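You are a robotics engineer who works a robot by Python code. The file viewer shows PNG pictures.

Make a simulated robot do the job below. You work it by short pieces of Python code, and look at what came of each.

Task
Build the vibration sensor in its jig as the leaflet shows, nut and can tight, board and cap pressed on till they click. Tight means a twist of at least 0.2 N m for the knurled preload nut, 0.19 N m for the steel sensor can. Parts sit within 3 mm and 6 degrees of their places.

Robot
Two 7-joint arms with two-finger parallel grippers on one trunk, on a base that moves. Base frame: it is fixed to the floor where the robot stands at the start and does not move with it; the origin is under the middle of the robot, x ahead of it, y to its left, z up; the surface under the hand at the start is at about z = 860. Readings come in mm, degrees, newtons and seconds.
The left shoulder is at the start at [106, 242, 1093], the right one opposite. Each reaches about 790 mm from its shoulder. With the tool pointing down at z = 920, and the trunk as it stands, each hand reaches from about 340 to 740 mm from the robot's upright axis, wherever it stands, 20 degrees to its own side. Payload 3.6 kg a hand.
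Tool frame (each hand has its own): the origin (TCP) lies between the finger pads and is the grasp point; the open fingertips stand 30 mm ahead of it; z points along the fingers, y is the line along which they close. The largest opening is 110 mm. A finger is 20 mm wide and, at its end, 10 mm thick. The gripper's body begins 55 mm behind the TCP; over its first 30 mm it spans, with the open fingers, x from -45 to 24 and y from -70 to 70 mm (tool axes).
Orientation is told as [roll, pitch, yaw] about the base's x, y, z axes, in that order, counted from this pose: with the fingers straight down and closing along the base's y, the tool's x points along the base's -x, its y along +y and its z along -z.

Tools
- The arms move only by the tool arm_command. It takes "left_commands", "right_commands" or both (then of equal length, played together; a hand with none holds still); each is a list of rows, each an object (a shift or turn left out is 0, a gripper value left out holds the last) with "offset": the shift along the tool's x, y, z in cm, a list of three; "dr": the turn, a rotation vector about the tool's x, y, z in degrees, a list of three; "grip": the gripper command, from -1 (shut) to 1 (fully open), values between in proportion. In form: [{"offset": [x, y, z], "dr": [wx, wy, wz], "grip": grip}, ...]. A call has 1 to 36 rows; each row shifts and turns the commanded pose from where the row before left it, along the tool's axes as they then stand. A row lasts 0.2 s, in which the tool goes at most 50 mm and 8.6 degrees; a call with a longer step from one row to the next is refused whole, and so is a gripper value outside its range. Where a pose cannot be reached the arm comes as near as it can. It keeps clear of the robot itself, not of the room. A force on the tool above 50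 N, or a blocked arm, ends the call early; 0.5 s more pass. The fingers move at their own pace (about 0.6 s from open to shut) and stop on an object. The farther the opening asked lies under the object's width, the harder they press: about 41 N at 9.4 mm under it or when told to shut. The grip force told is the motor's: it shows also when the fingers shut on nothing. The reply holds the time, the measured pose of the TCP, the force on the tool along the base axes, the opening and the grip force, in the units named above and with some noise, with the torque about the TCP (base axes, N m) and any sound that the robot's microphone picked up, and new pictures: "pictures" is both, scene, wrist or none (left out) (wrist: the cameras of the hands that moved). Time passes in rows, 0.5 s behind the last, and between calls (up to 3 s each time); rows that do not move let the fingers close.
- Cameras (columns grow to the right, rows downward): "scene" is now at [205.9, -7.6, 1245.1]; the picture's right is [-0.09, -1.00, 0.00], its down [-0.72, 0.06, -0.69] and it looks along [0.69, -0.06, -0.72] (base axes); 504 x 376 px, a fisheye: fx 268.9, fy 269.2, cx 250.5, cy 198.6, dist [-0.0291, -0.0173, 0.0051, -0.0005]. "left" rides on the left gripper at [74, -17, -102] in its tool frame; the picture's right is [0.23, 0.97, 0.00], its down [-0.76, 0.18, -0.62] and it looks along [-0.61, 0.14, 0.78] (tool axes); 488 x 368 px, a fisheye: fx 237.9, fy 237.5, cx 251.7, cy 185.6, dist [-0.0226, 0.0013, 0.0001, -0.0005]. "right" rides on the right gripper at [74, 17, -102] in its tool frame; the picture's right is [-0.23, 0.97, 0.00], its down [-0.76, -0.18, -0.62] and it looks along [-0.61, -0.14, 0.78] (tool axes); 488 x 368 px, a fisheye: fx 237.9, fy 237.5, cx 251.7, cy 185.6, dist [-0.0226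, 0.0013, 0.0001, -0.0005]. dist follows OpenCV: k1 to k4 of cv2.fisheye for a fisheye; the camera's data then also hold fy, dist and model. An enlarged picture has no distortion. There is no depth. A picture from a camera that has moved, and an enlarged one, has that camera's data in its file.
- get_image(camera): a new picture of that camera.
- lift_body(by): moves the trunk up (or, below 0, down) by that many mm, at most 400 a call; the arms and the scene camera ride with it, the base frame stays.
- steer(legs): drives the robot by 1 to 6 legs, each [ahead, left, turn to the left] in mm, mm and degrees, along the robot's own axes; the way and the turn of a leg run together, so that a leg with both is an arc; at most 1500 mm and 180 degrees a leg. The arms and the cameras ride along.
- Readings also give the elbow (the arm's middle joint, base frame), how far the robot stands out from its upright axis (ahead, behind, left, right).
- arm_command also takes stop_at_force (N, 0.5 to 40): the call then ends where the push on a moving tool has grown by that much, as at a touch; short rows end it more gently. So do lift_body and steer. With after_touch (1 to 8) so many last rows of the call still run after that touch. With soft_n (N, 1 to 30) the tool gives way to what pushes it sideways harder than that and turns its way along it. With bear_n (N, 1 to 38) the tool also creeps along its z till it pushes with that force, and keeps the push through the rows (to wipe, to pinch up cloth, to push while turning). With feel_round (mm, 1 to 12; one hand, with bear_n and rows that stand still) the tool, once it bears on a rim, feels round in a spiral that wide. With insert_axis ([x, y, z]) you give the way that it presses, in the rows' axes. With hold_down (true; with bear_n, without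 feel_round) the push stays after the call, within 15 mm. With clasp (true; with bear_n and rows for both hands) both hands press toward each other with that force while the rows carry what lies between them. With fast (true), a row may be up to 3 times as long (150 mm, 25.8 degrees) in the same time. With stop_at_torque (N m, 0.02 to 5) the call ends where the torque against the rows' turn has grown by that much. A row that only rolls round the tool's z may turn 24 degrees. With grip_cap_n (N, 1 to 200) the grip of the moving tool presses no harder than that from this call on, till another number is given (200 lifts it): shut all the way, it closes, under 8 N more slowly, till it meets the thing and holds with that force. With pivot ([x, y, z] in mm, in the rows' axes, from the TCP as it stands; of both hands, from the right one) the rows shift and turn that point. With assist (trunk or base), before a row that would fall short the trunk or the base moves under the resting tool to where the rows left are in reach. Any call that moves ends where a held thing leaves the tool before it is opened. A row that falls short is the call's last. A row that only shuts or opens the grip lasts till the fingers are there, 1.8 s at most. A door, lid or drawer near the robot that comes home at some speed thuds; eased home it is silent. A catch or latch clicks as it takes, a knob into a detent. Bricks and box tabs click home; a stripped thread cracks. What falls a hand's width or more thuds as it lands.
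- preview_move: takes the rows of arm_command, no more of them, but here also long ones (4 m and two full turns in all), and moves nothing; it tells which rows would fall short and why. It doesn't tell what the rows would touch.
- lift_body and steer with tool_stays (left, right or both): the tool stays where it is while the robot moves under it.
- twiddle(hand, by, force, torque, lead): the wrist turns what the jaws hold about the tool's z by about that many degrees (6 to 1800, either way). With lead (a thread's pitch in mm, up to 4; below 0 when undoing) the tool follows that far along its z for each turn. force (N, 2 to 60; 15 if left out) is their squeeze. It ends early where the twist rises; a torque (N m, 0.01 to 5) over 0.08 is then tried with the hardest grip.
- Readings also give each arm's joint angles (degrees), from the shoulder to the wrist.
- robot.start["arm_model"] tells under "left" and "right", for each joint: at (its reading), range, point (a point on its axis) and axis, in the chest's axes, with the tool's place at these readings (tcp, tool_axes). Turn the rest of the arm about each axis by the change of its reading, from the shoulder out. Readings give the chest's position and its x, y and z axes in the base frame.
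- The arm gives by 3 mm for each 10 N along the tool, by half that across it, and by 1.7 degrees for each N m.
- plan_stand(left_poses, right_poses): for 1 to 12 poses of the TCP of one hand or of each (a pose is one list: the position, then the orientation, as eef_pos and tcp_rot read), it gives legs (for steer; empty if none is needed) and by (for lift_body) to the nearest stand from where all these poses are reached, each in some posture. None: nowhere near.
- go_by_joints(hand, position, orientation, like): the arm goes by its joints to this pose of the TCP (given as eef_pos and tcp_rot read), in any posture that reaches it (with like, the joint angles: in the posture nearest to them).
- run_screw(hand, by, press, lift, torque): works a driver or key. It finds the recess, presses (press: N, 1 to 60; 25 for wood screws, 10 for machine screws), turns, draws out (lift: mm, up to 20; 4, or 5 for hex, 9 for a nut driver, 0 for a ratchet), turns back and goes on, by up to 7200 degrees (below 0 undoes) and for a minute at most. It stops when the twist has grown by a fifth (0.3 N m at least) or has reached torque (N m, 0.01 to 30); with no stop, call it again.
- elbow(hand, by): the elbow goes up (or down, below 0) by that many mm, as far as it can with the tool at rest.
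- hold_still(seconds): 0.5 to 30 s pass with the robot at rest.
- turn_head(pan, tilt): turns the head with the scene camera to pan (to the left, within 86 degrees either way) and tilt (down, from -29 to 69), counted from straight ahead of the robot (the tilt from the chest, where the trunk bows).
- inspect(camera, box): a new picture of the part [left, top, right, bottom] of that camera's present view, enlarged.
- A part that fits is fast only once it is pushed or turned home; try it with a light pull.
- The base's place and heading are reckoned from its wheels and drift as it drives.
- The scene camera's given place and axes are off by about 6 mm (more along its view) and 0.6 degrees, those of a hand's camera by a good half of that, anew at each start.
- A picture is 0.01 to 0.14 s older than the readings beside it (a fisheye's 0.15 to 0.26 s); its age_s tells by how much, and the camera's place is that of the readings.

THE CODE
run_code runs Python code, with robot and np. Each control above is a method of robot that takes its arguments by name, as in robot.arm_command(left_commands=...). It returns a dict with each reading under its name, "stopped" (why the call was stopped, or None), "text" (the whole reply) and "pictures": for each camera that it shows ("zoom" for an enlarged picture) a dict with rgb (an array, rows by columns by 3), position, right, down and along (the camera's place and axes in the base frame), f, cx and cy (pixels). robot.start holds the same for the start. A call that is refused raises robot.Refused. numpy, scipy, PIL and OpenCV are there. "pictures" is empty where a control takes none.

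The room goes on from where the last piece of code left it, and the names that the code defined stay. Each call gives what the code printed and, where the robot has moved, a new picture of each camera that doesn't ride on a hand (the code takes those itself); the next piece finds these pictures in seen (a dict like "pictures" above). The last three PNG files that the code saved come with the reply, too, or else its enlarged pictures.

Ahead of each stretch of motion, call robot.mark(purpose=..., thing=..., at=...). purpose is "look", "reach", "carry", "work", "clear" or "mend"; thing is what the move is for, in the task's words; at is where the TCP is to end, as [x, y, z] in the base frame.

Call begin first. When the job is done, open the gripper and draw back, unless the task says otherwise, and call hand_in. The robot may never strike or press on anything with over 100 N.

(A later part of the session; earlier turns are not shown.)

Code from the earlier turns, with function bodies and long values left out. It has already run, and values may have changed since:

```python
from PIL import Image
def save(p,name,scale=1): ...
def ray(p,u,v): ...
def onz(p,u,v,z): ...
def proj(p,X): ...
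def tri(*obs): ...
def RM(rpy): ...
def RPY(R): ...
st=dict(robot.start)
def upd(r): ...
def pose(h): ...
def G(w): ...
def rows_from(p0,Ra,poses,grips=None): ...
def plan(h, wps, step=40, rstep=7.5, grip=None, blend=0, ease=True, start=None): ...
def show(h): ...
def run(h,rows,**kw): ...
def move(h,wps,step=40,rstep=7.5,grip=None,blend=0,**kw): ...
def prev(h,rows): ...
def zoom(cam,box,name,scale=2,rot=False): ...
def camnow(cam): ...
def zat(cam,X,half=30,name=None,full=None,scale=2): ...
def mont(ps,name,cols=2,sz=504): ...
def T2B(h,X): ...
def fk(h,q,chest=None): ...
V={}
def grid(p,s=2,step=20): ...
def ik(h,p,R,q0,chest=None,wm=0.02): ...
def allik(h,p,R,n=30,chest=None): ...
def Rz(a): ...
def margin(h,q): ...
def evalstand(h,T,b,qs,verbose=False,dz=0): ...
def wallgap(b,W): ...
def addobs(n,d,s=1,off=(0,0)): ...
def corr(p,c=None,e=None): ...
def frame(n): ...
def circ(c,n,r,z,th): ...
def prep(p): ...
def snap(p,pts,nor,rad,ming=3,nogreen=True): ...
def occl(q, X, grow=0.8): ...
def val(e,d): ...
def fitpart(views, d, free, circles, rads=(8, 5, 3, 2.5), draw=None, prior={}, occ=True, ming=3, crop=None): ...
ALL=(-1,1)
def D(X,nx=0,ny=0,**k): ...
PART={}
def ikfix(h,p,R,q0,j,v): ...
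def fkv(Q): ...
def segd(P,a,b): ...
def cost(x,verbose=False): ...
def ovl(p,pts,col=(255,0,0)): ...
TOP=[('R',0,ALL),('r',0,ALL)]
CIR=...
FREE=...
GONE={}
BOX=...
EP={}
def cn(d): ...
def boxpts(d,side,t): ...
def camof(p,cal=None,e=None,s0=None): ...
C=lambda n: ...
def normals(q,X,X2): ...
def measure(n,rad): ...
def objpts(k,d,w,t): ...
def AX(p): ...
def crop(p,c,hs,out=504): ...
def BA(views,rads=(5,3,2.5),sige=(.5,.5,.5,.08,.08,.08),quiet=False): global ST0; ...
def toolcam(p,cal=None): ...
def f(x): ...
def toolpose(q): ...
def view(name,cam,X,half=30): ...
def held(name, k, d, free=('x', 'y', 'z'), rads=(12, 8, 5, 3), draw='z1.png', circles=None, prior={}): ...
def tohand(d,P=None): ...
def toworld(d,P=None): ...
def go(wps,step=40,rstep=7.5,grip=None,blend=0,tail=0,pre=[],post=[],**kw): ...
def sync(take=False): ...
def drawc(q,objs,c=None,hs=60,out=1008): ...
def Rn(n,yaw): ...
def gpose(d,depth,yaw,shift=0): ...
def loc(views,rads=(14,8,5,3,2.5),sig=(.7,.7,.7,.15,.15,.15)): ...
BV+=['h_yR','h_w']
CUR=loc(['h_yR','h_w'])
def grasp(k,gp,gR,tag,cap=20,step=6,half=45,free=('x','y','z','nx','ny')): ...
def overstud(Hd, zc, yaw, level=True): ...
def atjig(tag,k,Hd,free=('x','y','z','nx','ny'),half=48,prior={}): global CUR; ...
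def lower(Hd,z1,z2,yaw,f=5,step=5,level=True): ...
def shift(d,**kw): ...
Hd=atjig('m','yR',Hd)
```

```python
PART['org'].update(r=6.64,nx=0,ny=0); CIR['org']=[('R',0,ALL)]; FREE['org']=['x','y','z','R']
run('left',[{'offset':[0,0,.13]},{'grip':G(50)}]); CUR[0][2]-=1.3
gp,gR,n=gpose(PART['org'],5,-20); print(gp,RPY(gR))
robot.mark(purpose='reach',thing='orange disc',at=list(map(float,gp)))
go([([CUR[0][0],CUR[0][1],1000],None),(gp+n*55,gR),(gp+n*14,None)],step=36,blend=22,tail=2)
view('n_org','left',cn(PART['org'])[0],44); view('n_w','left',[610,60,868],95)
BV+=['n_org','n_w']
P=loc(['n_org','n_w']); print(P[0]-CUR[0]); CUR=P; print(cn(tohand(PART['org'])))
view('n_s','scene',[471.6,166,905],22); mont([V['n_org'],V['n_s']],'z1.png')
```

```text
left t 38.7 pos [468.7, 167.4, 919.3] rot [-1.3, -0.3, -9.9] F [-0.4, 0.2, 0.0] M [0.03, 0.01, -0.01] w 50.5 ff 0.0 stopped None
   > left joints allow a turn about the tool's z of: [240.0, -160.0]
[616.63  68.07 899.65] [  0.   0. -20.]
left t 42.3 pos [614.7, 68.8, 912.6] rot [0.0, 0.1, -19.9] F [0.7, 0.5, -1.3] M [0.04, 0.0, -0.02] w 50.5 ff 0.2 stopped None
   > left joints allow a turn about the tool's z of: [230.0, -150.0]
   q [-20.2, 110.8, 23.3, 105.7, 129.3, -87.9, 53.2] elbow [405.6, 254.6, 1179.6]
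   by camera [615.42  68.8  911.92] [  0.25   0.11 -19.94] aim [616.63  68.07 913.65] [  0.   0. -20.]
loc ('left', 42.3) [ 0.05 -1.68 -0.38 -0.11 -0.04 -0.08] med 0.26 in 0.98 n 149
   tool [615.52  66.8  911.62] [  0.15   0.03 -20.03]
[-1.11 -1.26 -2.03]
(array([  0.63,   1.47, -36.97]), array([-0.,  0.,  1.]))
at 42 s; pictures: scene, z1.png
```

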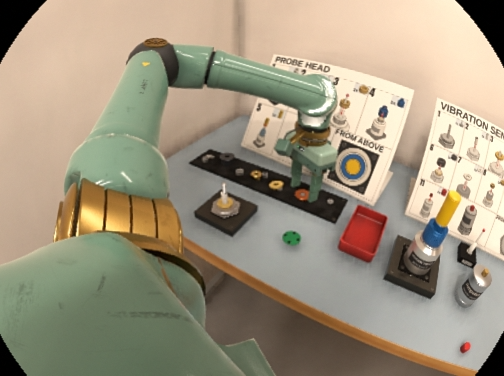

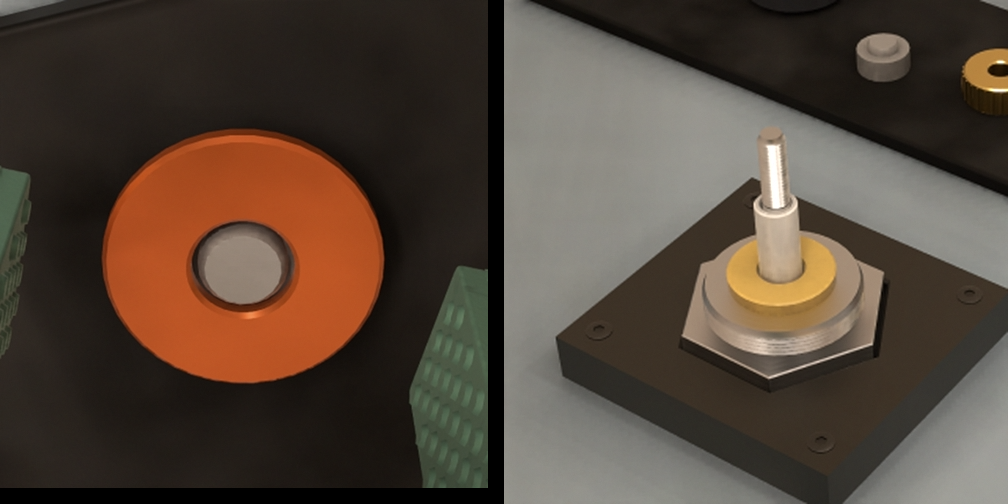

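```python
CUR[0]+=0.25*np.array([1.1,1.26,2.0]); CIR['org']=TOP; del FREE['org']
Hd=grasp('org',gp,gR,'o_org',cap=18,half=50)
```

```text
left t 43.5 pos [617.8, 69.7, 900.8] rot [0.0, 0.1, -19.9] F [0.2, 0.2, -0.3] M [-0.04, -0.02, -0.02] w 50.5 ff 0.0 stopped None
   > left joints allow a turn about the tool's z of: [230.0, -160.0]
   q [-22.4, 110.8, 23.3, 105.3, 127.6, -85.6, 52.2] elbow [410.3, 252.1, 1174.4]
   by camera [617.95  69.65 899.89] [  0.11   0.11 -19.88] aim [616.63  68.07 899.65] [  0.   0. -20.]
left t 45.3 pos [616.8, 69.6, 900.2] rot [-0.2, 0.3, -19.9] F [0.1, -1.1, 0.8] M [-0.04, 0.0, -0.02] w 35.1 ff 15.3 stopped None
   > left joints allow a turn about the tool's z of: [230.0, -160.0]
   by camera [618.42  69.39 900.03] [ -0.1    0.34 -19.99] aim [616.63  68.07 899.65] [  0.   0. -20.]
{'x': -1.11, 'y': 0.04, 'z': -24.61, 'nx': -0.004, 'ny': 0.001, 'R': 18.01, 'r': 6.64} tilt 0.2 dir 172 med 0.23 n 203 in 0.93
at 45 s; pictures: scene, z1.png
```

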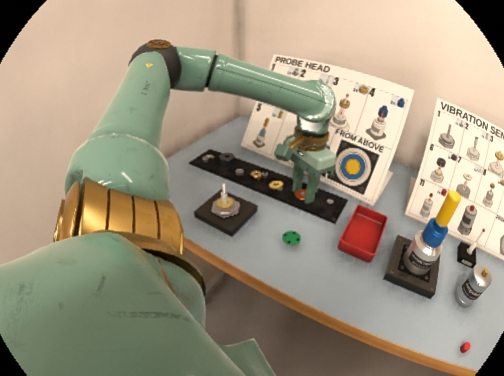

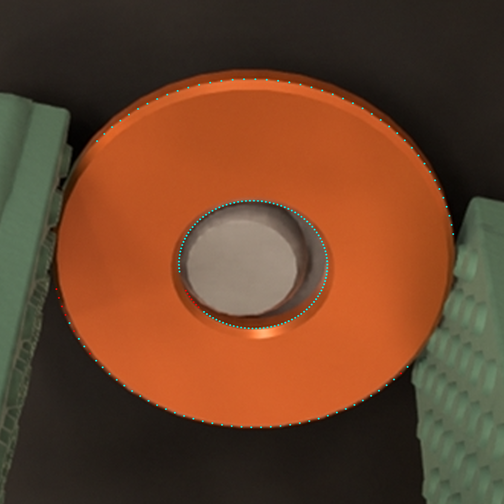

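```python
CUR[0]+=[.9,.7,.3]
hp,hR=overstud(Hd,952,-22)
robot.mark(purpose='carry',thing='orange disc',at=list(map(float,hp-[0,0,57])))
go([(CUR[0]+[0,0,36],None),(hp+[35,-25,14],hR),(hp,None)],step=32,blend=22,tail=2)
aim=CUR[0].copy(); Hd=atjig('p','org',Hd,half=52); print('err',CUR[0]-aim)
```

```text
left t 47.8 pos [474.9, 168.1, 977.0] rot [-0.4, 0.5, -22.0] F [0.4, -0.2, -0.5] M [-0.01, -0.01, 0.02] w 35.1 ff 15.2 stopped None
   > left joints allow a turn about the tool's z of: [260.0, -100.0]
   q [-41.5, 69.9, 80.6, 129.0, 163.0, -155.4, 89.5] elbow [270.1, 331.0, 1040.0]
   by camera [473.59 166.89 977.09] [ -0.25   0.41 -22.15] aim [472.2  166.39 976.61] [  0.03   0.2  -22.  ]
loc ('left', 47.8) [ 1.15 -1.3  -1.26 -0.06 -0.11 -0.08] med 0.70 in 0.54 n 165
   tool [474.9  165.38 975.99] [ -0.27   0.29 -22.24]
loc ('scene', 47.8) [-0.25 -0.71 -0.22  0.05 -0.02  0.01] med 0.22 in 0.89 n 411
{'x': -1.76, 'y': -0.14, 'z': -24.02, 'nx': -0.011, 'ny': -0.013, 'R': 18.01, 'r': 6.64} tilt 1.0 dir -130 med 0.43 n 180 in 0.64
part (array([473.07, 165.86, 951.98]), array([-0.01, -0.01,  1.  ])) stud [471.11 166.88 940.64]
err [ 2.7  -1.01 -0.61]
at 48 s; pictures: scene, z1.png, z2.png
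```

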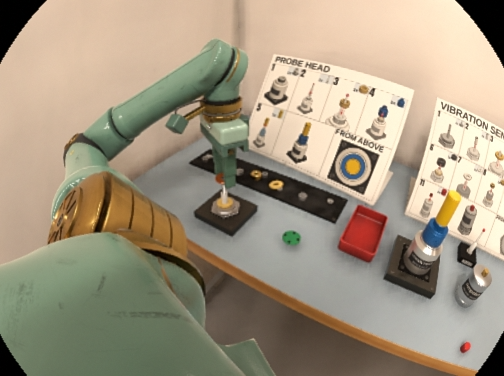

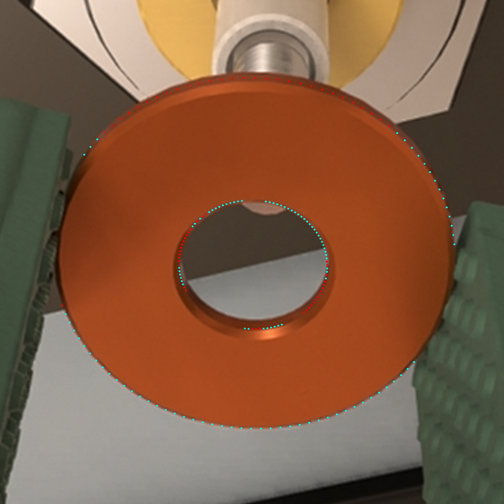

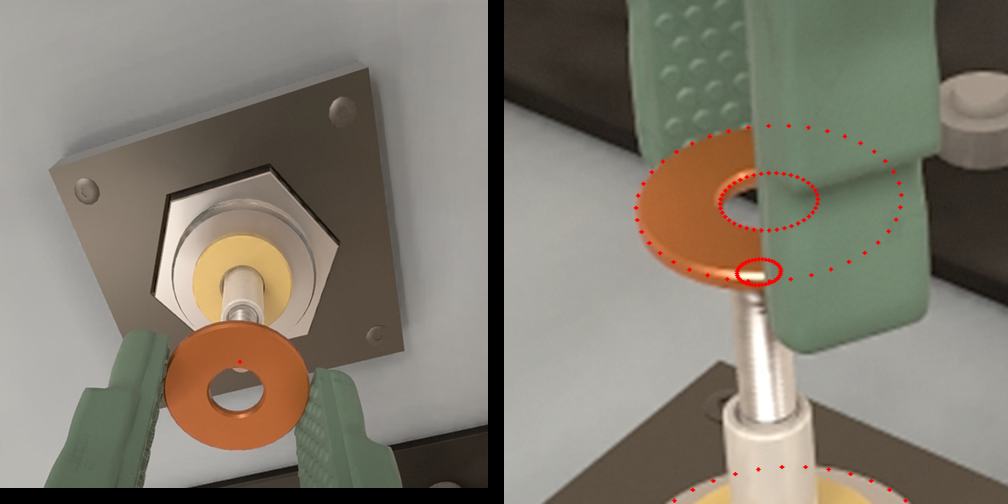

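```python
GONE['base']=35.5
def rebase(tag,draw=None):
    d=fitpart([C(tag+'_jig'),C(tag+'_base'),C(tag+'_sj')],PART['base'],['x','y'],[('R','-H',(-.4,1))],(5,3,2.5),draw); PART['base'].update(x=d['x'],y=d['y'])
for tag in 'mp':
    P=loc([tag+'_jig',tag+'_base']); loc([tag+'_s',tag+'_sj']); rebase(tag,'z1.png')
Hd.update(x=-1.15,y=0,z=-24.6,nx=-.004,ny=0)
CUR=P; print(cn(toworld(Hd)),CUR[0]-aim)
loc(['n_s']); fitpart([C('n_s')],PART['base'],['x','y'],CIR['base'][:2],(5,3,2.5),'z2.png')
```

```text
loc ('left', 38.0) [ 1.1   0.24  1.28  0.01 -0.13  0.01] med 0.23 in 1.00 n 76
   tool [470.78 167.45 919.35] [ -1.23  -0.62 -10.04]
loc ('scene', 38.0) [ 0.04 -0.07 -0.05  0.    0.    0.03] med 0.24 in 1.00 n 220
{'x': 471.02, 'y': 166.91, 'z': 940.64, 'nx': 0, 'ny': 0, 'rs': 3.02, 'R': 22.8, 'r': 3.99, 'H': 53.39} tilt 0.0 dir 0 med 0.28 n 113 in 0.81
loc ('left', 47.8) [ 0.46 -0.66 -0.12 -0.12 -0.07 -0.03] med 0.21 in 0.98 n 44
   tool [474.17 165.98 977.1 ] [ -0.33   0.3  -22.19]
loc ('scene', 47.8) [-0.3  -0.24 -0.15  0.01 -0.03  0.  ] med 0.01 in 0.95 n 328
{'x': 470.88, 'y': 167.5, 'z': 940.64, 'nx': 0, 'ny': 0, 'rs': 3.02, 'R': 22.8, 'r': 3.99, 'H': 53.39} tilt 0.0 dir 0 med 0.29 n 223 in 0.85
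(array([472.93, 166.33, 952.51]), array([0., 0., 1.])) [ 1.97 -0.41  0.5 ]
loc ('scene', 42.3) [-0.03 -0.03  0.02 -0.01 -0.01  0.01] med 0.01 in 0.97 n 126
{'x': 471.23, 'y': 167.48, 'z': 940.64, 'nx': 0, 'ny': 0, 'rs': 3.02, 'R': 22.8, 'r': 3.99, 'H': 53.39} tilt 0.0 dir 0 med 0.22 n 225 in 0.96
at 48 s; pictures: z1.png, z2.png
```

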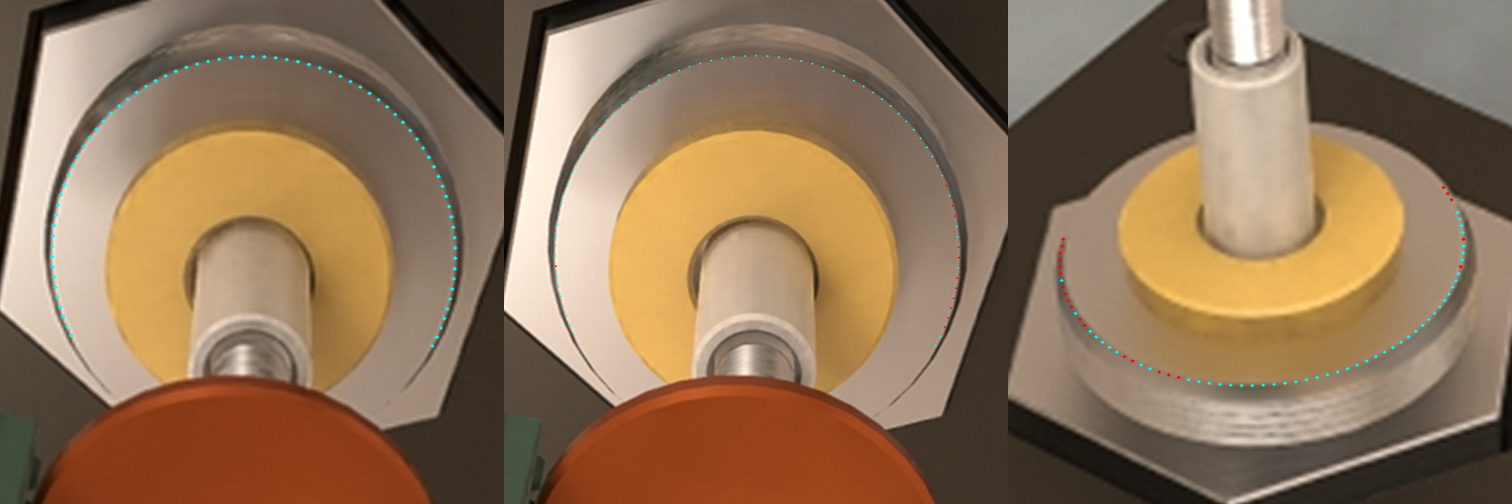

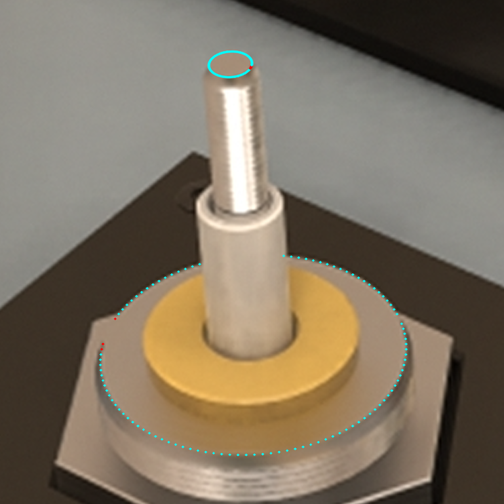

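```python
def atjig(tag,k,Hd,free=('x','y','nx','ny'),half=50,prior={},reb=True,rads=(8,5,3)):
    global CUR
    B=cn(PART['base'])[0]; X=cn(toworld(Hd))[0]; aim=CUR[0].copy()
    view(tag+'_jig','left',[B[0],B[1],885],78+max(0,(985-CUR[0][2])*.45)); view(tag+'_base','left',[B[0],B[1],888],46); view(tag+'_held','left',X,half); view(tag+'_s','scene',X-[0,0,8],20); view(tag+'_sj','scene',[471,166,895],36)
    CUR=loc([tag+'_jig',tag+'_base']); loc([tag+'_s',tag+'_sj'],(8,5,3,2.5))
    if reb: rebase(tag)
    B=cn(PART['base'])[0]
    Hd=held(tag+'_held',k,Hd,free,rads,prior=prior); W=toworld(Hd); print('part',cn(W)[0],cn(W)[1]*57.3,'stud',B,'OFF',(cn(W)[0]-B)[:2],'arm err',CUR[0]-aim)
    mont([ovl(C(tag+'_jig'),[B]),drawc(C(tag+'_s'),[(PART['base'],CIR['base'][:2]),(W,CIR[k])],X-[0,0,8],126,504)],'z2.png')
    return Hd
CUR[0]=aim+.7*(CUR[0]-aim)
lower(Hd,946,921.5,-22,level=False)
Hd=atjig('q','org',Hd)
```

```text
left t 49.8 pos [470.4, 167.9, 947.0] rot [0.1, 0.4, -22.1] F [-0.6, 0.7, 0.4] M [0.01, 0.0, -0.02] w 35.1 ff 15.1 stopped None
   > left joints allow a turn about the tool's z of: [260.0, -100.0]
   q [-45.7, 66.8, 78.5, 131.2, 148.5, -143.1, 77.4] elbow [252.6, 331.8, 1038.4]
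   by camera [471.48 169.52 947.11] [  0.1    0.17 -21.92] aim [471.95 167.07 946.1 ] [  0.   0. -22.]
loc ('left', 49.8) [-0.03 -0.88  0.04 -0.12  0.01 -0.08] med 0.13 in 0.97 n 32
   tool [471.41 168.32 947.17] [ -0.01   0.13 -21.99]
loc ('scene', 49.8) [ 0.03 -0.01 -0.04 -0.02  0.    0.01] med 0.01 in 1.00 n 196
{'x': 471.17, 'y': 167.47, 'z': 940.64, 'nx': 0, 'ny': 0, 'rs': 3.02, 'R': 22.8, 'r': 3.99, 'H': 53.39} tilt 0.0 dir 0 med 0.25 n 189 in 0.78
{'x': -1.37, 'y': 0.06, 'z': -24.6, 'nx': -0.005, 'ny': 0.002, 'R': 18.01, 'r': 6.64} tilt 0.3 dir 159 med 0.27 n 189 in 0.69
part [470.11 168.9  922.57] [-0.11  0.19 57.3 ] stud [471.17 167.47 940.64] OFF [-1.06  1.43] arm err [-0.54  1.24  1.07]
at 50 s; pictures: scene, z1.png, z2.png
```

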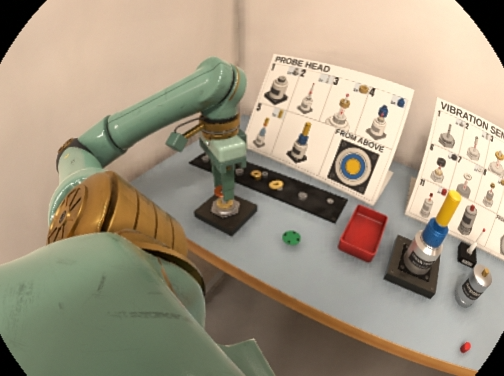

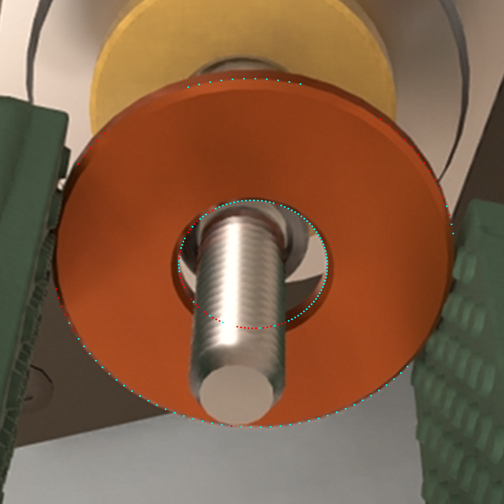

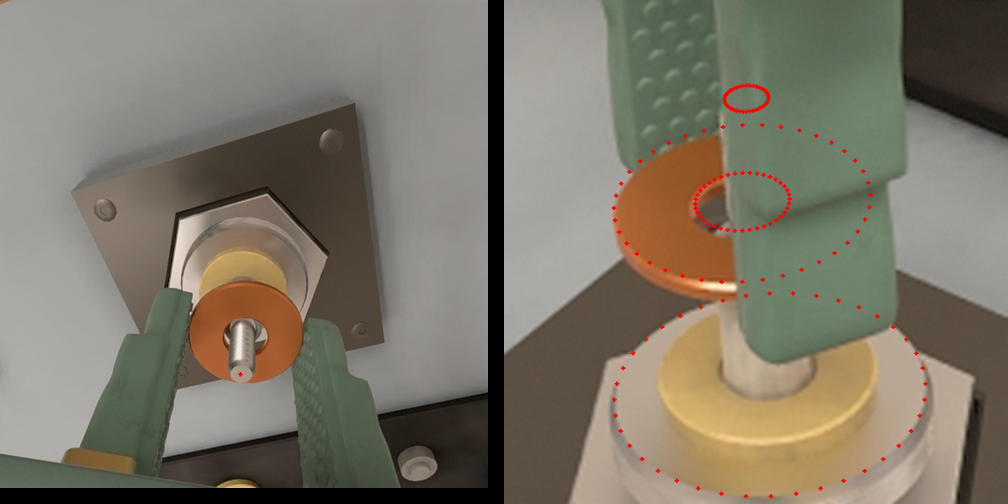

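```python
r=go([(CUR[0]+[.9,-1.3,-1.5],None),(CUR[0]+[.9,-1.3,895.0-922.57],None)],step=2.6,stop_at_force=4)
Hd=atjig('r','org',Hd,reb=False)
```

```text
left t 53.0 pos [472.5, 167.1, 920.5] rot [0.2, 0.4, -22.1] F [-0.8, 0.3, 1.0] M [-0.02, 0.0, -0.01] w 35.1 ff 14.6 stopped stopped in row 12 (left hand): the force on the tool changed by as much as was asked; the commanded pose now lies on the row's line, as far along as the tool got
   > left joints allow a turn about the tool's z of: [260.0, -110.0]
   > stopped in row 12 (left hand): the force on the tool changed by as much as was asked; the commanded pose now lies on the row's line, as far along as the tool got
   q [-42.0, 64.9, 70.5, 131.7, 140.4, -138.7, 73.2] elbow [247.8, 327.5, 1023.6]
   by camera [472.55 166.73 920.18] [  0.23   0.22 -22.02] aim [472.31 167.02 919.6 ] [ -0.01   0.13 -21.99]
loc ('left', 53.0) [ 0.04 -0.09 -0.69  0.01  0.03 -0.02] med 0.25 in 0.98 n 44
   tool [472.54 166.62 919.45] [  0.22   0.25 -22.04]
loc ('scene', 53.0) [ 0.04 -0.17  0.04 -0.01 -0.    0.03] med 0.01 in 1.00 n 225
{'x': -1.35, 'y': 0.05, 'z': -24.6, 'nx': -0.006, 'ny': 0.004, 'R': 18.01, 'r': 6.64} tilt 0.4 dir 148 med 0.24 n 164 in 0.82
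part [471.25 167.3  894.85] [-0.12  0.05 57.3 ] stud [471.17 167.47 940.64] OFF [ 0.08 -0.17] arm err [-0.01 -0.11 -0.73]
at 53 s; pictures: scene, z1.png, z2.png
```

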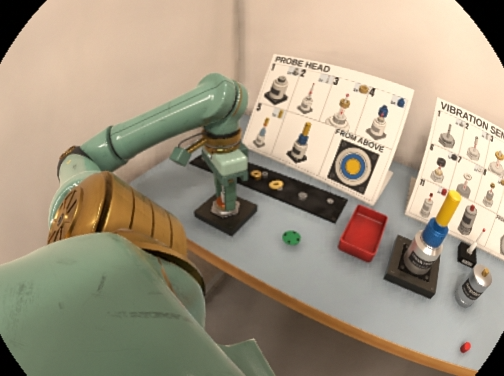

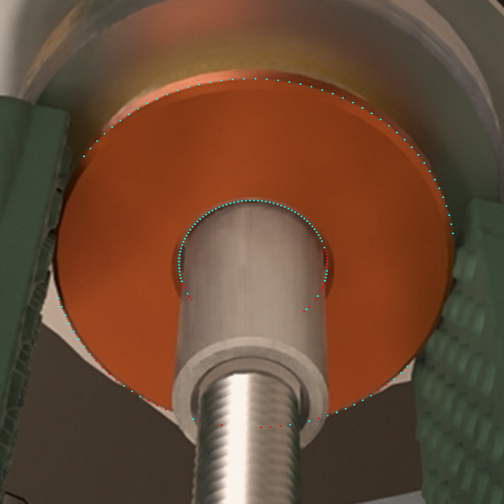

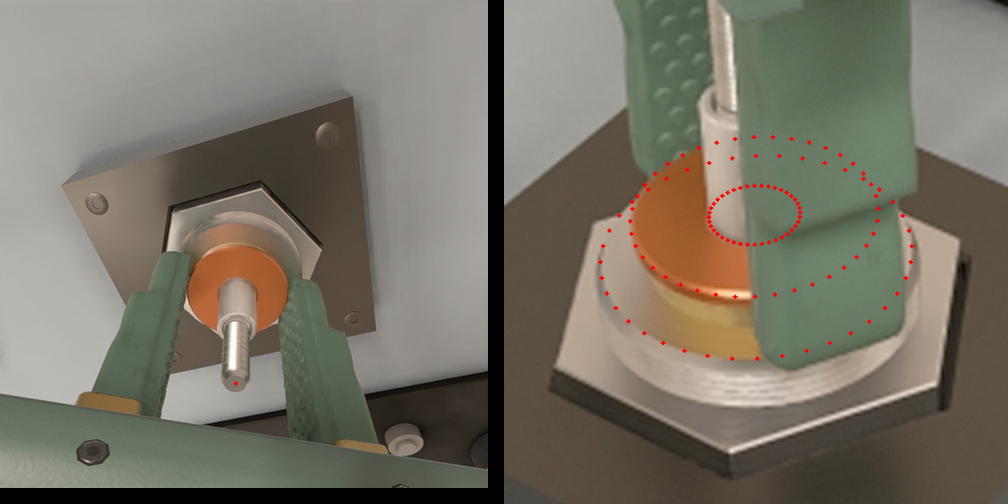

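```python
robot.mark(purpose='clear',thing='orange disc',at=[472.5,166.6,990])
run('left',[{'grip':G(48)}])
gp,gR,n=gpose(PART['yM'],4.2,-90); print(gp,RPY(gR))
robot.mark(purpose='reach',thing='second yellow ring',at=list(map(float,gp)))
go([([CUR[0][0],CUR[0][1],945],None),([CUR[0][0],CUR[0][1],995],[0,0,-36]),(gp+n*55,gR),(gp+n*14,None)],step=32,rstep=8.3,blend=18,tail=2)
view('s2_yM','left',cn(PART['yM'])[0],42); view('s2_w','left',[610,150,868],100)
BV+=['s2_yM','s2_w']
aim=CUR[0].copy(); P=loc(['s2_yM','s2_w']); print(P[0]-aim); print(cn(tohand(PART['yM'],P)))
view('s2_s','scene',[471.6,166,905],22); mont([V['s2_w'],V['s2_s']],'z1.png')
```

```text
left t 53.7 pos [471.1, 167.2, 920.6] rot [0.2, 0.4, -22.1] F [0.5, -0.1, -0.2] M [0.03, 0.04, 0.01] w 48.1 ff 0.0 stopped None
   > left joints allow a turn about the tool's z of: [260.0, -110.0]
[610.66 144.26 897.23] [ -0.01 -12.28 -90.  ]
left t 56.5 pos [609.8, 148.1, 914.0] rot [0.2, -12.3, -90.0] F [-0.8, -0.5, 0.1] M [0.01, -0.01, 0.01] w 48.1 ff 0.1 stopped None
   > left joints allow a turn about the tool's z of: [180.0, -190.0]
   q [-28.7, 85.8, 47.1, 99.5, 132.4, -107.3, -25.5] elbow [345.9, 309.4, 1075.8]
   by camera [610.46 148.94 913.11] [  0.29 -12.34 -89.97] aim [610.67 147.24 910.91] [ -0.01 -12.28 -90.  ]
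loc ('left', 56.5) [ 0.38 -1.06 -0.35  0.1  -0.13 -0.04] med 0.26 in 0.89 n 299
   tool [610.97 148.01 912.62] [  0.42 -12.25 -90.03]
[0.3  0.77 1.72]
(array([  0.42,  -0.61, -41.64]), array([-0.  ,  0.01,  1.  ]))
at 57 s; pictures: scene, z1.png
```

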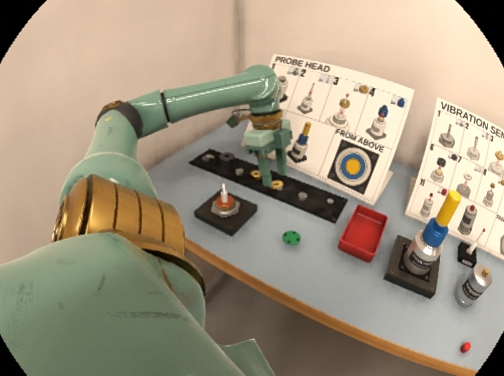

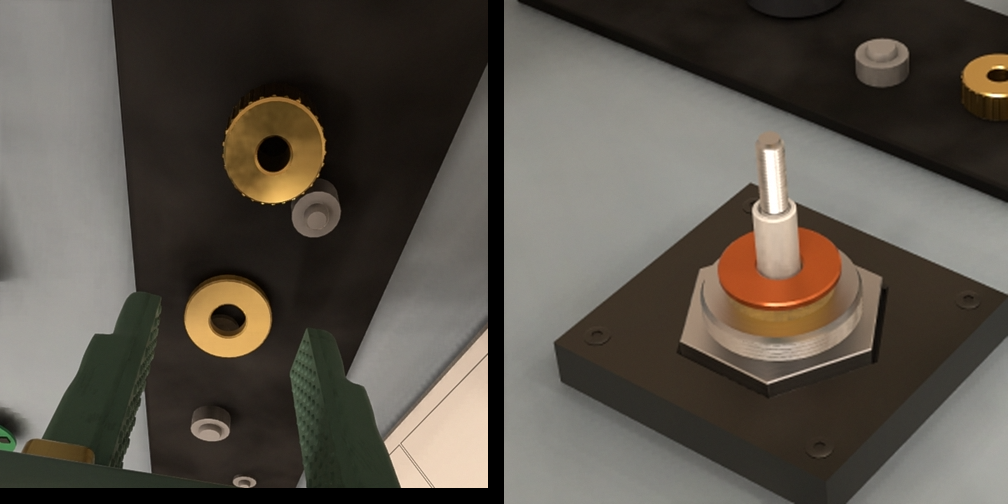

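```python
CUR[0]=aim+.5*(P[0]-aim)
Hd=grasp('yM',gp,gR,'t2_yM',cap=18)
```

```text
left t 57.8 pos [609.0, 145.8, 898.1] rot [0.2, -12.3, -89.9] F [-0.5, 0.5, -0.3] M [0.01, 0.02, -0.01] w 48.1 ff 0.0 stopped None
   > left joints allow a turn about the tool's z of: [180.0, -200.0]
   q [-29.5, 85.8, 45.0, 99.9, 130.0, -103.3, -27.4] elbow [345.2, 307.7, 1074.9]
   by camera [610.18 146.95 897.88] [  0.27 -12.21 -89.93] aim [610.66 144.26 897.23] [ -0.01 -12.28 -90.  ]
left t 59.4 pos [609.3, 145.4, 898.5] rot [0.0, -12.2, -89.9] F [-1.0, -0.1, -0.1] M [0.0, -0.02, -0.04] w 30.4 ff 15.8 stopped None
   > left joints allow a turn about the tool's z of: [180.0, -200.0]
   by camera [612.36 145.29 898.04] [  0.05 -12.16 -89.95] aim [610.66 144.26 897.23] [ -0.01 -12.28 -90.  ]
{'x': 0.86, 'y': 0.08, 'z': -25.18, 'nx': -0.002, 'ny': 0.0, 'R': 16.05, 'r': 6.61} tilt 0.1 dir 174 med 0.21 n 204 in 0.95
at 59 s; pictures: scene, z1.png
```

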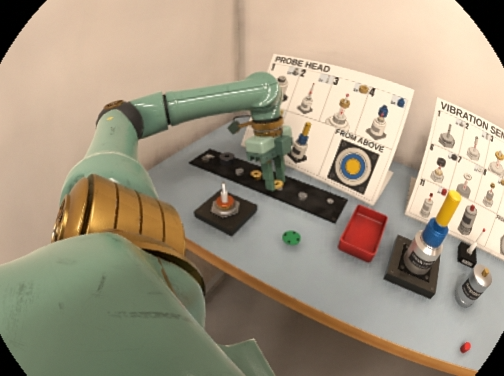

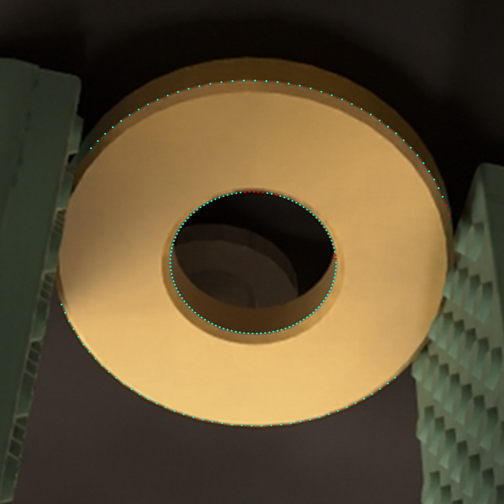

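```python
CUR[0]+=[0,.6,0]
hp,hR=overstud(Hd,954,-85)
robot.mark(purpose='carry',thing='second yellow ring',at=list(map(float,hp-[0,0,54])))
go([(CUR[0]+n*32,None),(hp+[38,0,14],hR),(hp,None)],step=30,blend=22,tail=2)
aim=CUR[0].copy(); Hd=atjig('u2','yM',Hd)
```

```text
left t 61.5 pos [468.6, 168.1, 979.8] rot [0.2, 0.0, -84.4] F [0.4, -0.1, -0.4] M [-0.01, -0.03, 0.01] w 30.4 ff 15.9 stopped None
   > left joints allow a turn about the tool's z of: [200.0, -160.0]
   q [-50.6, 69.1, 88.6, 130.4, 158.1, -148.1, 20.4] elbow [262.9, 334.4, 1055.1]
   by camera [469.55 167.79 979.4 ] [  0.22   0.12 -84.51] aim [471.01 168.26 979.18] [  0.02   0.14 -85.  ]
Traceback (most recent call last):
  File "code52", line 6, in <module>
    aim=CUR[0].copy(); Hd=atjig('u2','yM',Hd)
                          ~~~~~^^^^^^^^^^^^^^
  File "code48", line 6, in atjig
    CUR=loc([tag+'_jig',tag+'_base']); loc([tag+'_s',tag+'_sj'],(8,5,3,2.5))
  File "code36", line 14, in loc
    w=1/np.sqrt(1+(res(EP[key])/(rad/4))**2)/1.5
                   ~~~^^^^^^^^^
  File "code36", line 12, in res
    def res(e): return np.concatenate([((proj(camof(V[n],e=e),X)-E)*N).sum(1) for n,X,E,N in M])
                       ~~~~~~~~~~~~~~^^^^^^^^^^^^^^^^^^^^^^^^^^^^^^^^^^^^^^^^^^^^^^^^^^^^^^^^^^^
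ValueError: need at least one array to concatenate
at 62 s; pictures: scene, 404_zoom.png, 406_zoom.png, 409_zoom.png
```

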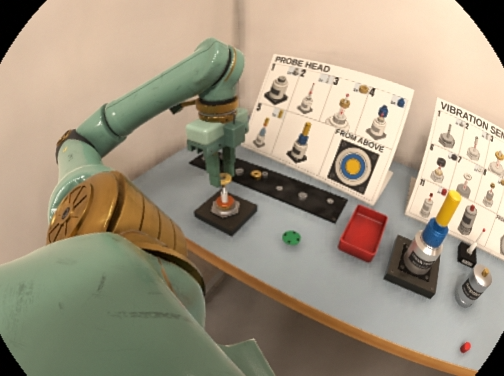

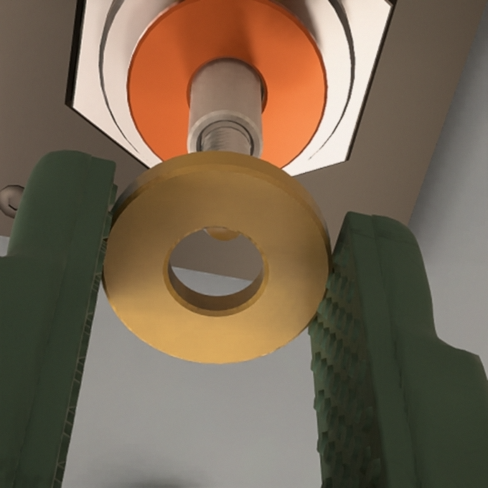

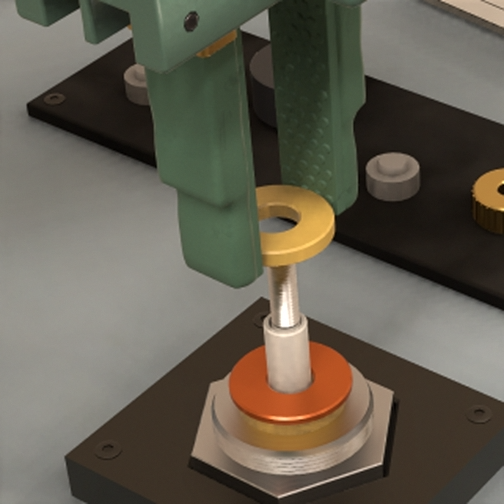

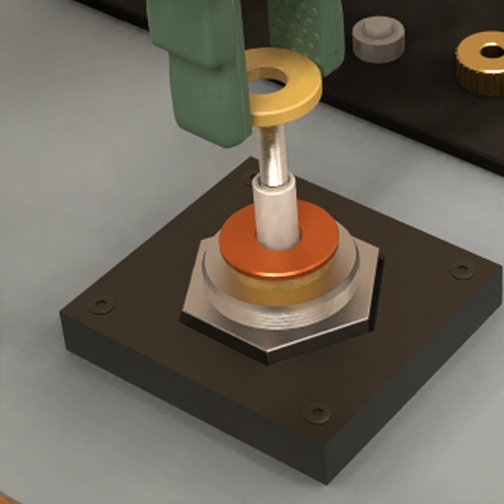

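```python
print(EP[('left',61.5)]); EP[('left',61.5)]=np.zeros(6)
pts=np.concatenate([boxpts(BOX['jig'],s_,np.linspace(-1,1,8)) for s_ in range(4)])
mont([ovl(C('u2_jig'),pts),ovl(C('u2_base'),pts)],'z1.png')
```

```text
[-0.13  1.08 -0.68  0.25  0.04  0.02]
at 62 s; pictures: z1.png
```

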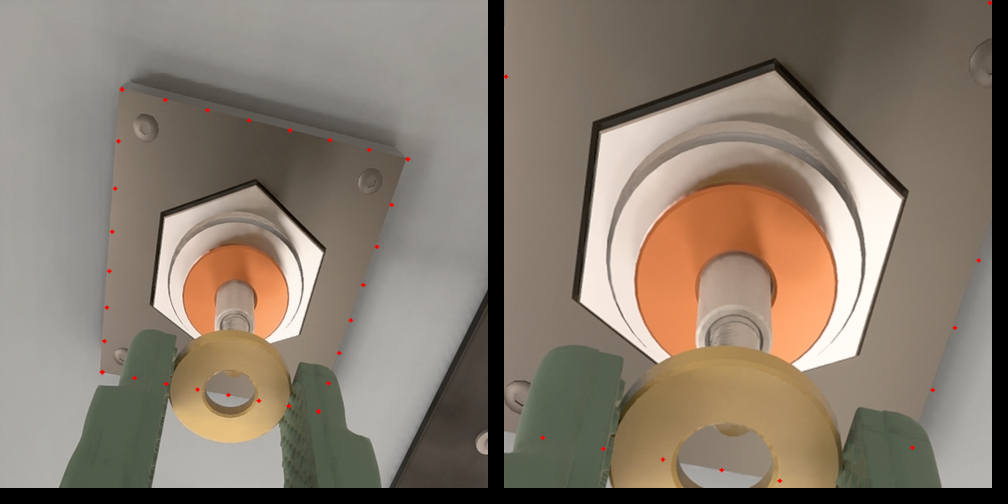

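```python
def atjig(tag,k,Hd,free=('x','y','nx','ny'),half=50,prior={},rads=(8,5,3),ref=None,refc=None,new=True):
    global CUR
    B=cn(PART['base'])[0]; X=cn(toworld(Hd))[0]; aim=CUR[0].copy()
    ref=ref or PART['base']; refc=refc or [('R','-H',(-.45,1))]
    if new:
        view(tag+'_base','left',[B[0],B[1],890],46+max(0,(985-CUR[0][2])*.25)); view(tag+'_held','left',X,half); view(tag+'_s','scene',X-[0,0,8],20); view(tag+'_sj','scene',[471,166,895],36)
    key=('left',V[tag+'_base']['t']); EP[key]=np.zeros(6)
    d=fitpart([C(tag+'_base')],ref,['x','y','z'],refc,(14,10,6,3,2.5),'z3.png')
    EP[key][:3]=cn(ref)[0]-cn(d)[0]; P=toolpose(C(tag+'_base')); CUR=[P[0],P[1]]; print('tool',P[0],RPY(P[1]))
    loc([tag+'_s',tag+'_sj'],(8,5,3,2.5))
    if free: Hd=held(tag+'_held',k,Hd,free,rads,prior=prior)
    W=toworld(Hd); print('part',cn(W)[0],cn(W)[1]*57.3,'stud',B,'OFF',(cn(W)[0]-B)[:2],'arm err',CUR[0]-aim)
    mont([np.array(Image.open('z3.png')),np.array(Image.open('z1.png'))[:504,:504] if free else V[tag+'_held'],drawc(C(tag+'_s'),[(PART['base'],CIR['base'][:2]),(W,CIR[k])],X-[0,0,8],126,504)],'z2.png',3)
    import os; os.remove('z3.png'); free and os.remove('z1.png')
    return Hd
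loc(['u2_s','u2_sj']); d=fitpart([C('u2_s'),C('u2_sj')],PART['base'],['x','y'],[('R','-H',(-.3,1))],(5,3,2.5)); PART['base'].update(x=d['x'],y=d['y'])
Hd=atjig('u2','yM',Hd,new=False)
```

```text
loc ('scene', 61.5) [-0.13 -0.07 -0.04 -0.01 -0.01  0.02] med 0.02 in 0.97 n 274
{'x': 471.2, 'y': 167.37, 'z': 940.64, 'nx': 0, 'ny': 0, 'rs': 3.02, 'R': 22.8, 'r': 3.99, 'H': 53.39} tilt 0.0 dir 0 med 0.21 n 138 in 0.95
{'x': 470.46, 'y': 167.57, 'z': 941.5, 'nx': 0, 'ny': 0, 'rs': 3.02, 'R': 22.8, 'r': 3.99, 'H': 53.39} tilt 0.0 dir 0 med 0.19 n 78 in 1.00
tool [470.28 167.6  978.55] [  0.22   0.12 -84.51]
loc ('scene', 61.5) [-0.14 -0.07 -0.03 -0.01 -0.01  0.02] med 0.01 in 0.97 n 274
{'x': 0.93, 'y': 0.05, 'z': -25.18, 'nx': -0.0, 'ny': 0.001, 'R': 16.05, 'r': 6.61} tilt 0.0 dir 113 med 0.25 n 198 in 0.93
part [470.51 166.74 953.36] [-0.18 -0.12 57.3 ] stud [471.2  167.37 940.64] OFF [-0.68 -0.64] arm err [-0.73 -0.66 -0.64]
at 62 s; pictures: z2.png
```

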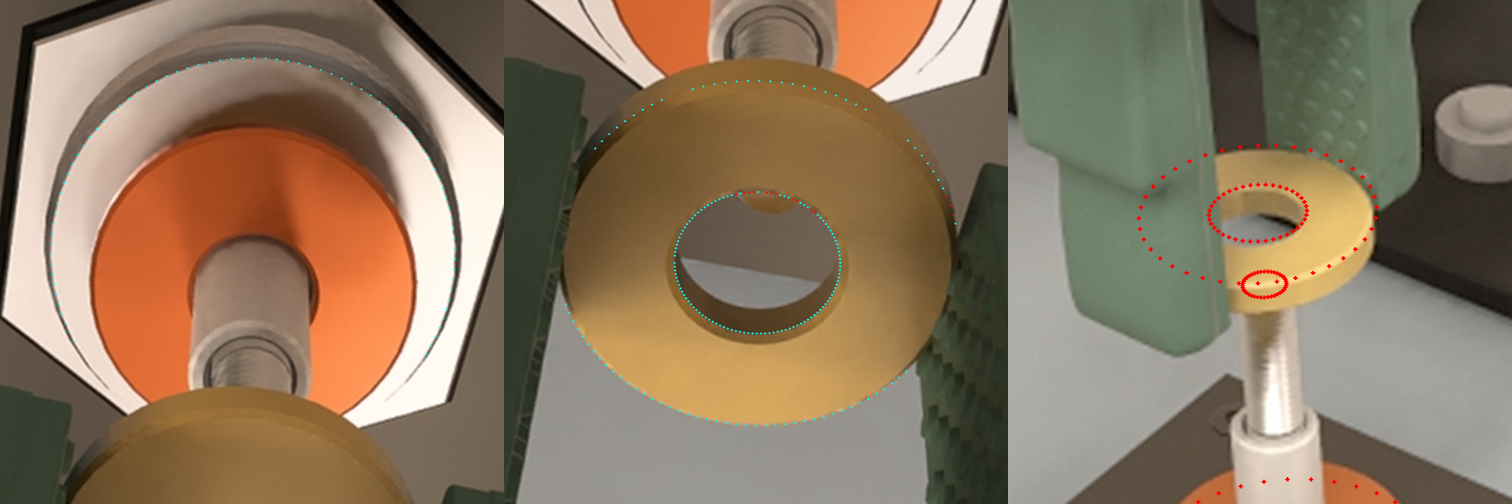

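```python
CUR=[aim+.3*(CUR[0]-aim),hR]
lower(Hd,946,923.5,-85,level=False)
Hd=atjig('v2','yM',Hd)
```

```text
left t 63.6 pos [469.9, 168.3, 949.9] rot [0.2, 0.0, -84.4] F [-0.1, 0.2, -0.8] M [-0.02, -0.01, 0.02] w 30.4 ff 16.0 stopped None
   > left joints allow a turn about the tool's z of: [200.0, -170.0]
   q [-45.5, 66.6, 79.1, 131.4, 149.1, -143.4, 15.2] elbow [253.2, 331.7, 1037.4]
   by camera [469.82 168.93 950.31] [  0.25  -0.03 -84.51] aim [471.07 168.3  948.68] [  0.   0. -85.]
{'x': 470.88, 'y': 168.14, 'z': 941.38, 'nx': 0, 'ny': 0, 'rs': 3.02, 'R': 22.8, 'r': 3.99, 'H': 53.39} tilt 0.0 dir 0 med 0.15 n 68 in 0.97
tool [470.14 168.16 949.57] [  0.25  -0.03 -84.51]
loc ('scene', 63.6) [-0.03 -0.2  -0.03 -0.   -0.01  0.04] med 0.01 in 0.99 n 229
{'x': 0.94, 'y': 0.09, 'z': -25.18, 'nx': -0.002, 'ny': 0.007, 'R': 16.05, 'r': 6.61} tilt 0.4 dir 106 med 0.30 n 181 in 0.79
part [470.43 167.23 924.39] [ 0.16  0.17 57.3 ] stud [471.2  167.37 940.64] OFF [-0.77 -0.14] arm err [-0.93 -0.14  0.88]
at 64 s; pictures: scene, z2.png
```

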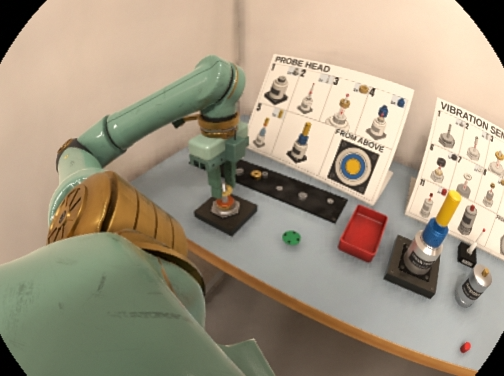

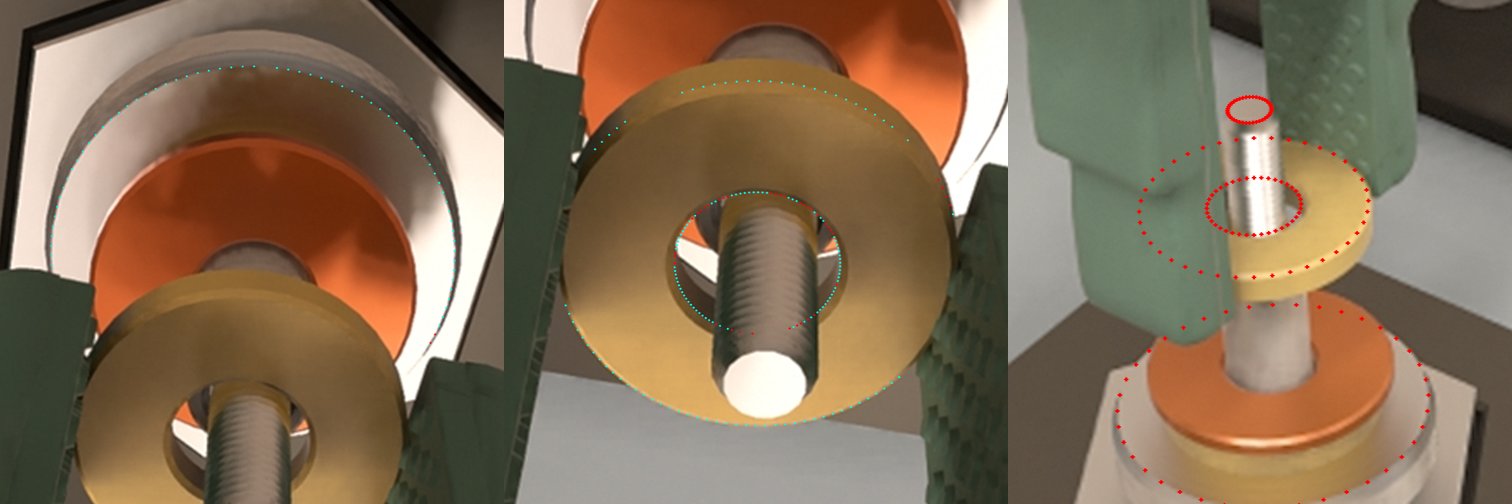

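```python
r=go([(CUR[0]+[.6,.1,-2],None),(CUR[0]+[.6,.1,900.4-924.39],None)],step=3.2,stop_at_force=4)
Hd=atjig('w2','yM',Hd)
```

```text
left t 66.2 pos [470.3, 168.7, 927.6] rot [0.2, 0.0, -84.4] F [-0.4, 0.8, 1.9] M [0.02, 0.02, -0.02] w 30.4 ff 15.8 stopped stopped in row 9 (left hand): the force on the tool changed by as much as was asked; the commanded pose now lies on the row's line, as far along as the tool got
   > left joints allow a turn about the tool's z of: [200.0, -170.0]
   > stopped in row 9 (left hand): the force on the tool changed by as much as was asked; the commanded pose now lies on the row's line, as far along as the tool got
   q [-42.2, 64.8, 72.2, 131.8, 142.3, -140.1, 11.6] elbow [249.1, 330.5, 1023.6]
   by camera [470.87 169.07 926.3 ] [  0.24   0.05 -84.52] aim [470.74 168.26 925.58] [  0.25  -0.03 -84.51]
{'x': 470.42, 'y': 170.55, 'z': 945.79, 'nx': 0, 'ny': 0, 'rs': 3.02, 'R': 22.8, 'r': 3.99, 'H': 53.39} tilt 0.0 dir 0 med 0.33 n 39 in 0.79
tool [471.65 165.9  921.16] [  0.24   0.05 -84.52]
loc ('scene', 66.2) [-0.02 -0.21 -0.01 -0.   -0.    0.03] med 0.02 in 1.00 n 228
{'x': 0.97, 'y': 0.01, 'z': -25.18, 'nx': 0.0, 'ny': 0.004, 'R': 16.05, 'r': 6.61} tilt 0.2 dir 89 med 0.67 n 167 in 0.53
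part [471.86 164.96 895.97] [-0.02 -0.05 57.3 ] stud [471.2  167.37 940.64] OFF [ 0.67 -2.41] arm err [ 0.78 -3.17 -5.14]
at 66 s; pictures: scene, z2.png
```

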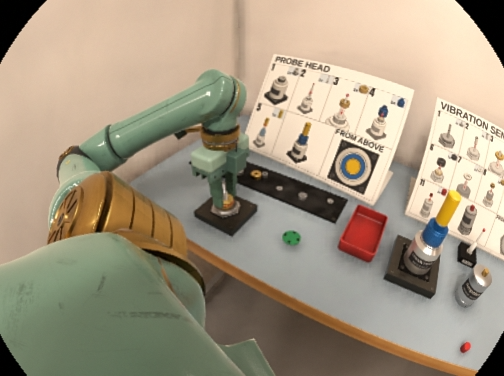

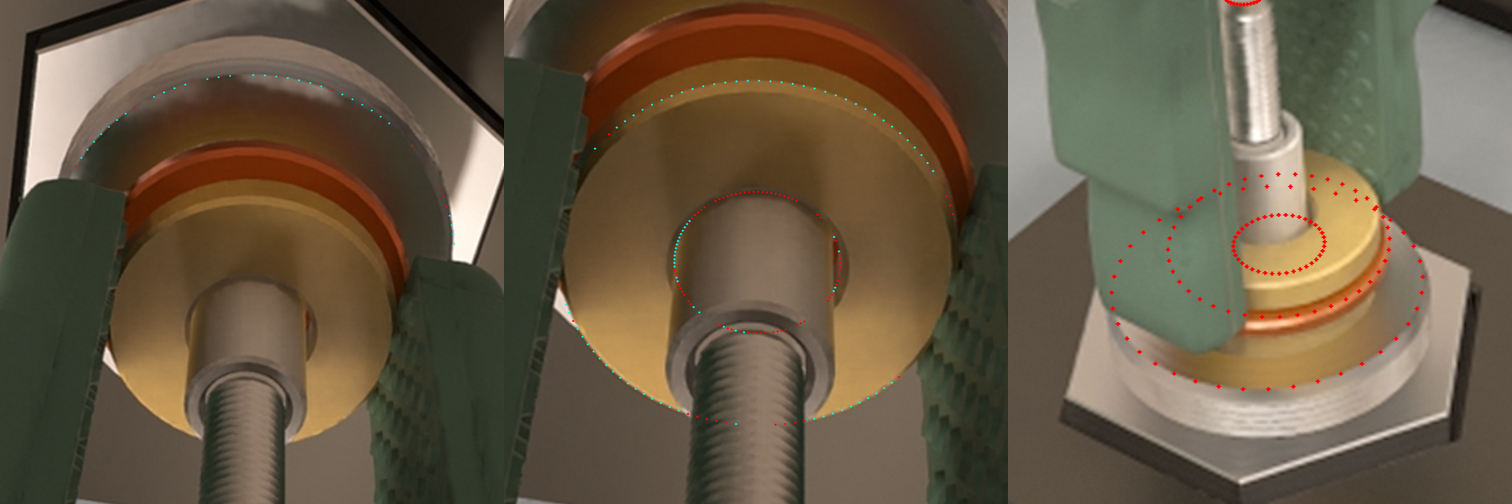

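```python
CUR=[np.array([470.8,168.4,926.0]),RM([.24,0,-84.5])]
robot.mark(purpose='clear',thing='second yellow ring',at=[470.8,168.4,990])
run('left',[{'grip':G(54)}])
PART['mass'].update(nx=0,ny=0)
gp,gR,n=gpose(PART['mass'],13,-75); print(gp,RPY(gR))
robot.mark(purpose='reach',thing='mass',at=list(map(float,gp)))
go([([CUR[0][0],CUR[0][1],997],None),(gp+n*60,gR),(gp+n*20,None)],step=34,blend=18,tail=2)
view('x2_m','left',cn(PART['mass'])[0],52); view('x2_w','left',[605,320,868],100)
BV+=['x2_m','x2_w']
aim=CUR[0].copy(); P=loc(['x2_m','x2_w']); print(P[0]-aim); print(cn(tohand(PART['mass'],P)))
view('x2_s','scene',[471.6,166,905],22); view('x2_wash','left',[595,356,868],38); mont([V['x2_w'],V['x2_s'],V['x2_wash'],V['x2_m']],'z1.png')
```

```text
left t 66.8 pos [470.8, 168.5, 926.4] rot [0.1, 0.0, -84.4] F [0.0, 0.8, 0.0] M [-0.02, 0.0, 0.02] w 54.3 ff 0.0 stopped None
   > left joints allow a turn about the tool's z of: [200.0, -170.0]
[613.35 302.45 900.77] [  0.   0. -75.]
left t 69.5 pos [612.6, 301.7, 923.0] rot [-0.1, 0.1, -75.4] F [0.2, -0.9, -0.3] M [-0.02, 0.01, -0.01] w 54.3 ff 0.0 stopped None
   > left joints allow a turn about the tool's z of: [150.0, -200.0]
   q [-39.3, 81.8, 63.5, 82.4, 126.6, -123.3, -24.0] elbow [327.5, 314.0, 1067.8]
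   by camera [613.81 303.01 921.5 ] [ -0.06   0.05 -75.32] aim [613.35 302.45 920.77] [  0.   0. -75.]
loc ('left', 69.5) [-0.05 -0.85  0.16 -0.11  0.06 -0.07] med 0.25 in 0.84 n 351
   tool [613.55 301.93 921.76] [ -0.15  -0.03 -75.4 ]
[ 0.21 -0.52  0.98]
(array([ -0.58,   0.03, -37.98]), array([ 0., -0.,  1.]))
at 70 s; pictures: scene, z1.png
```

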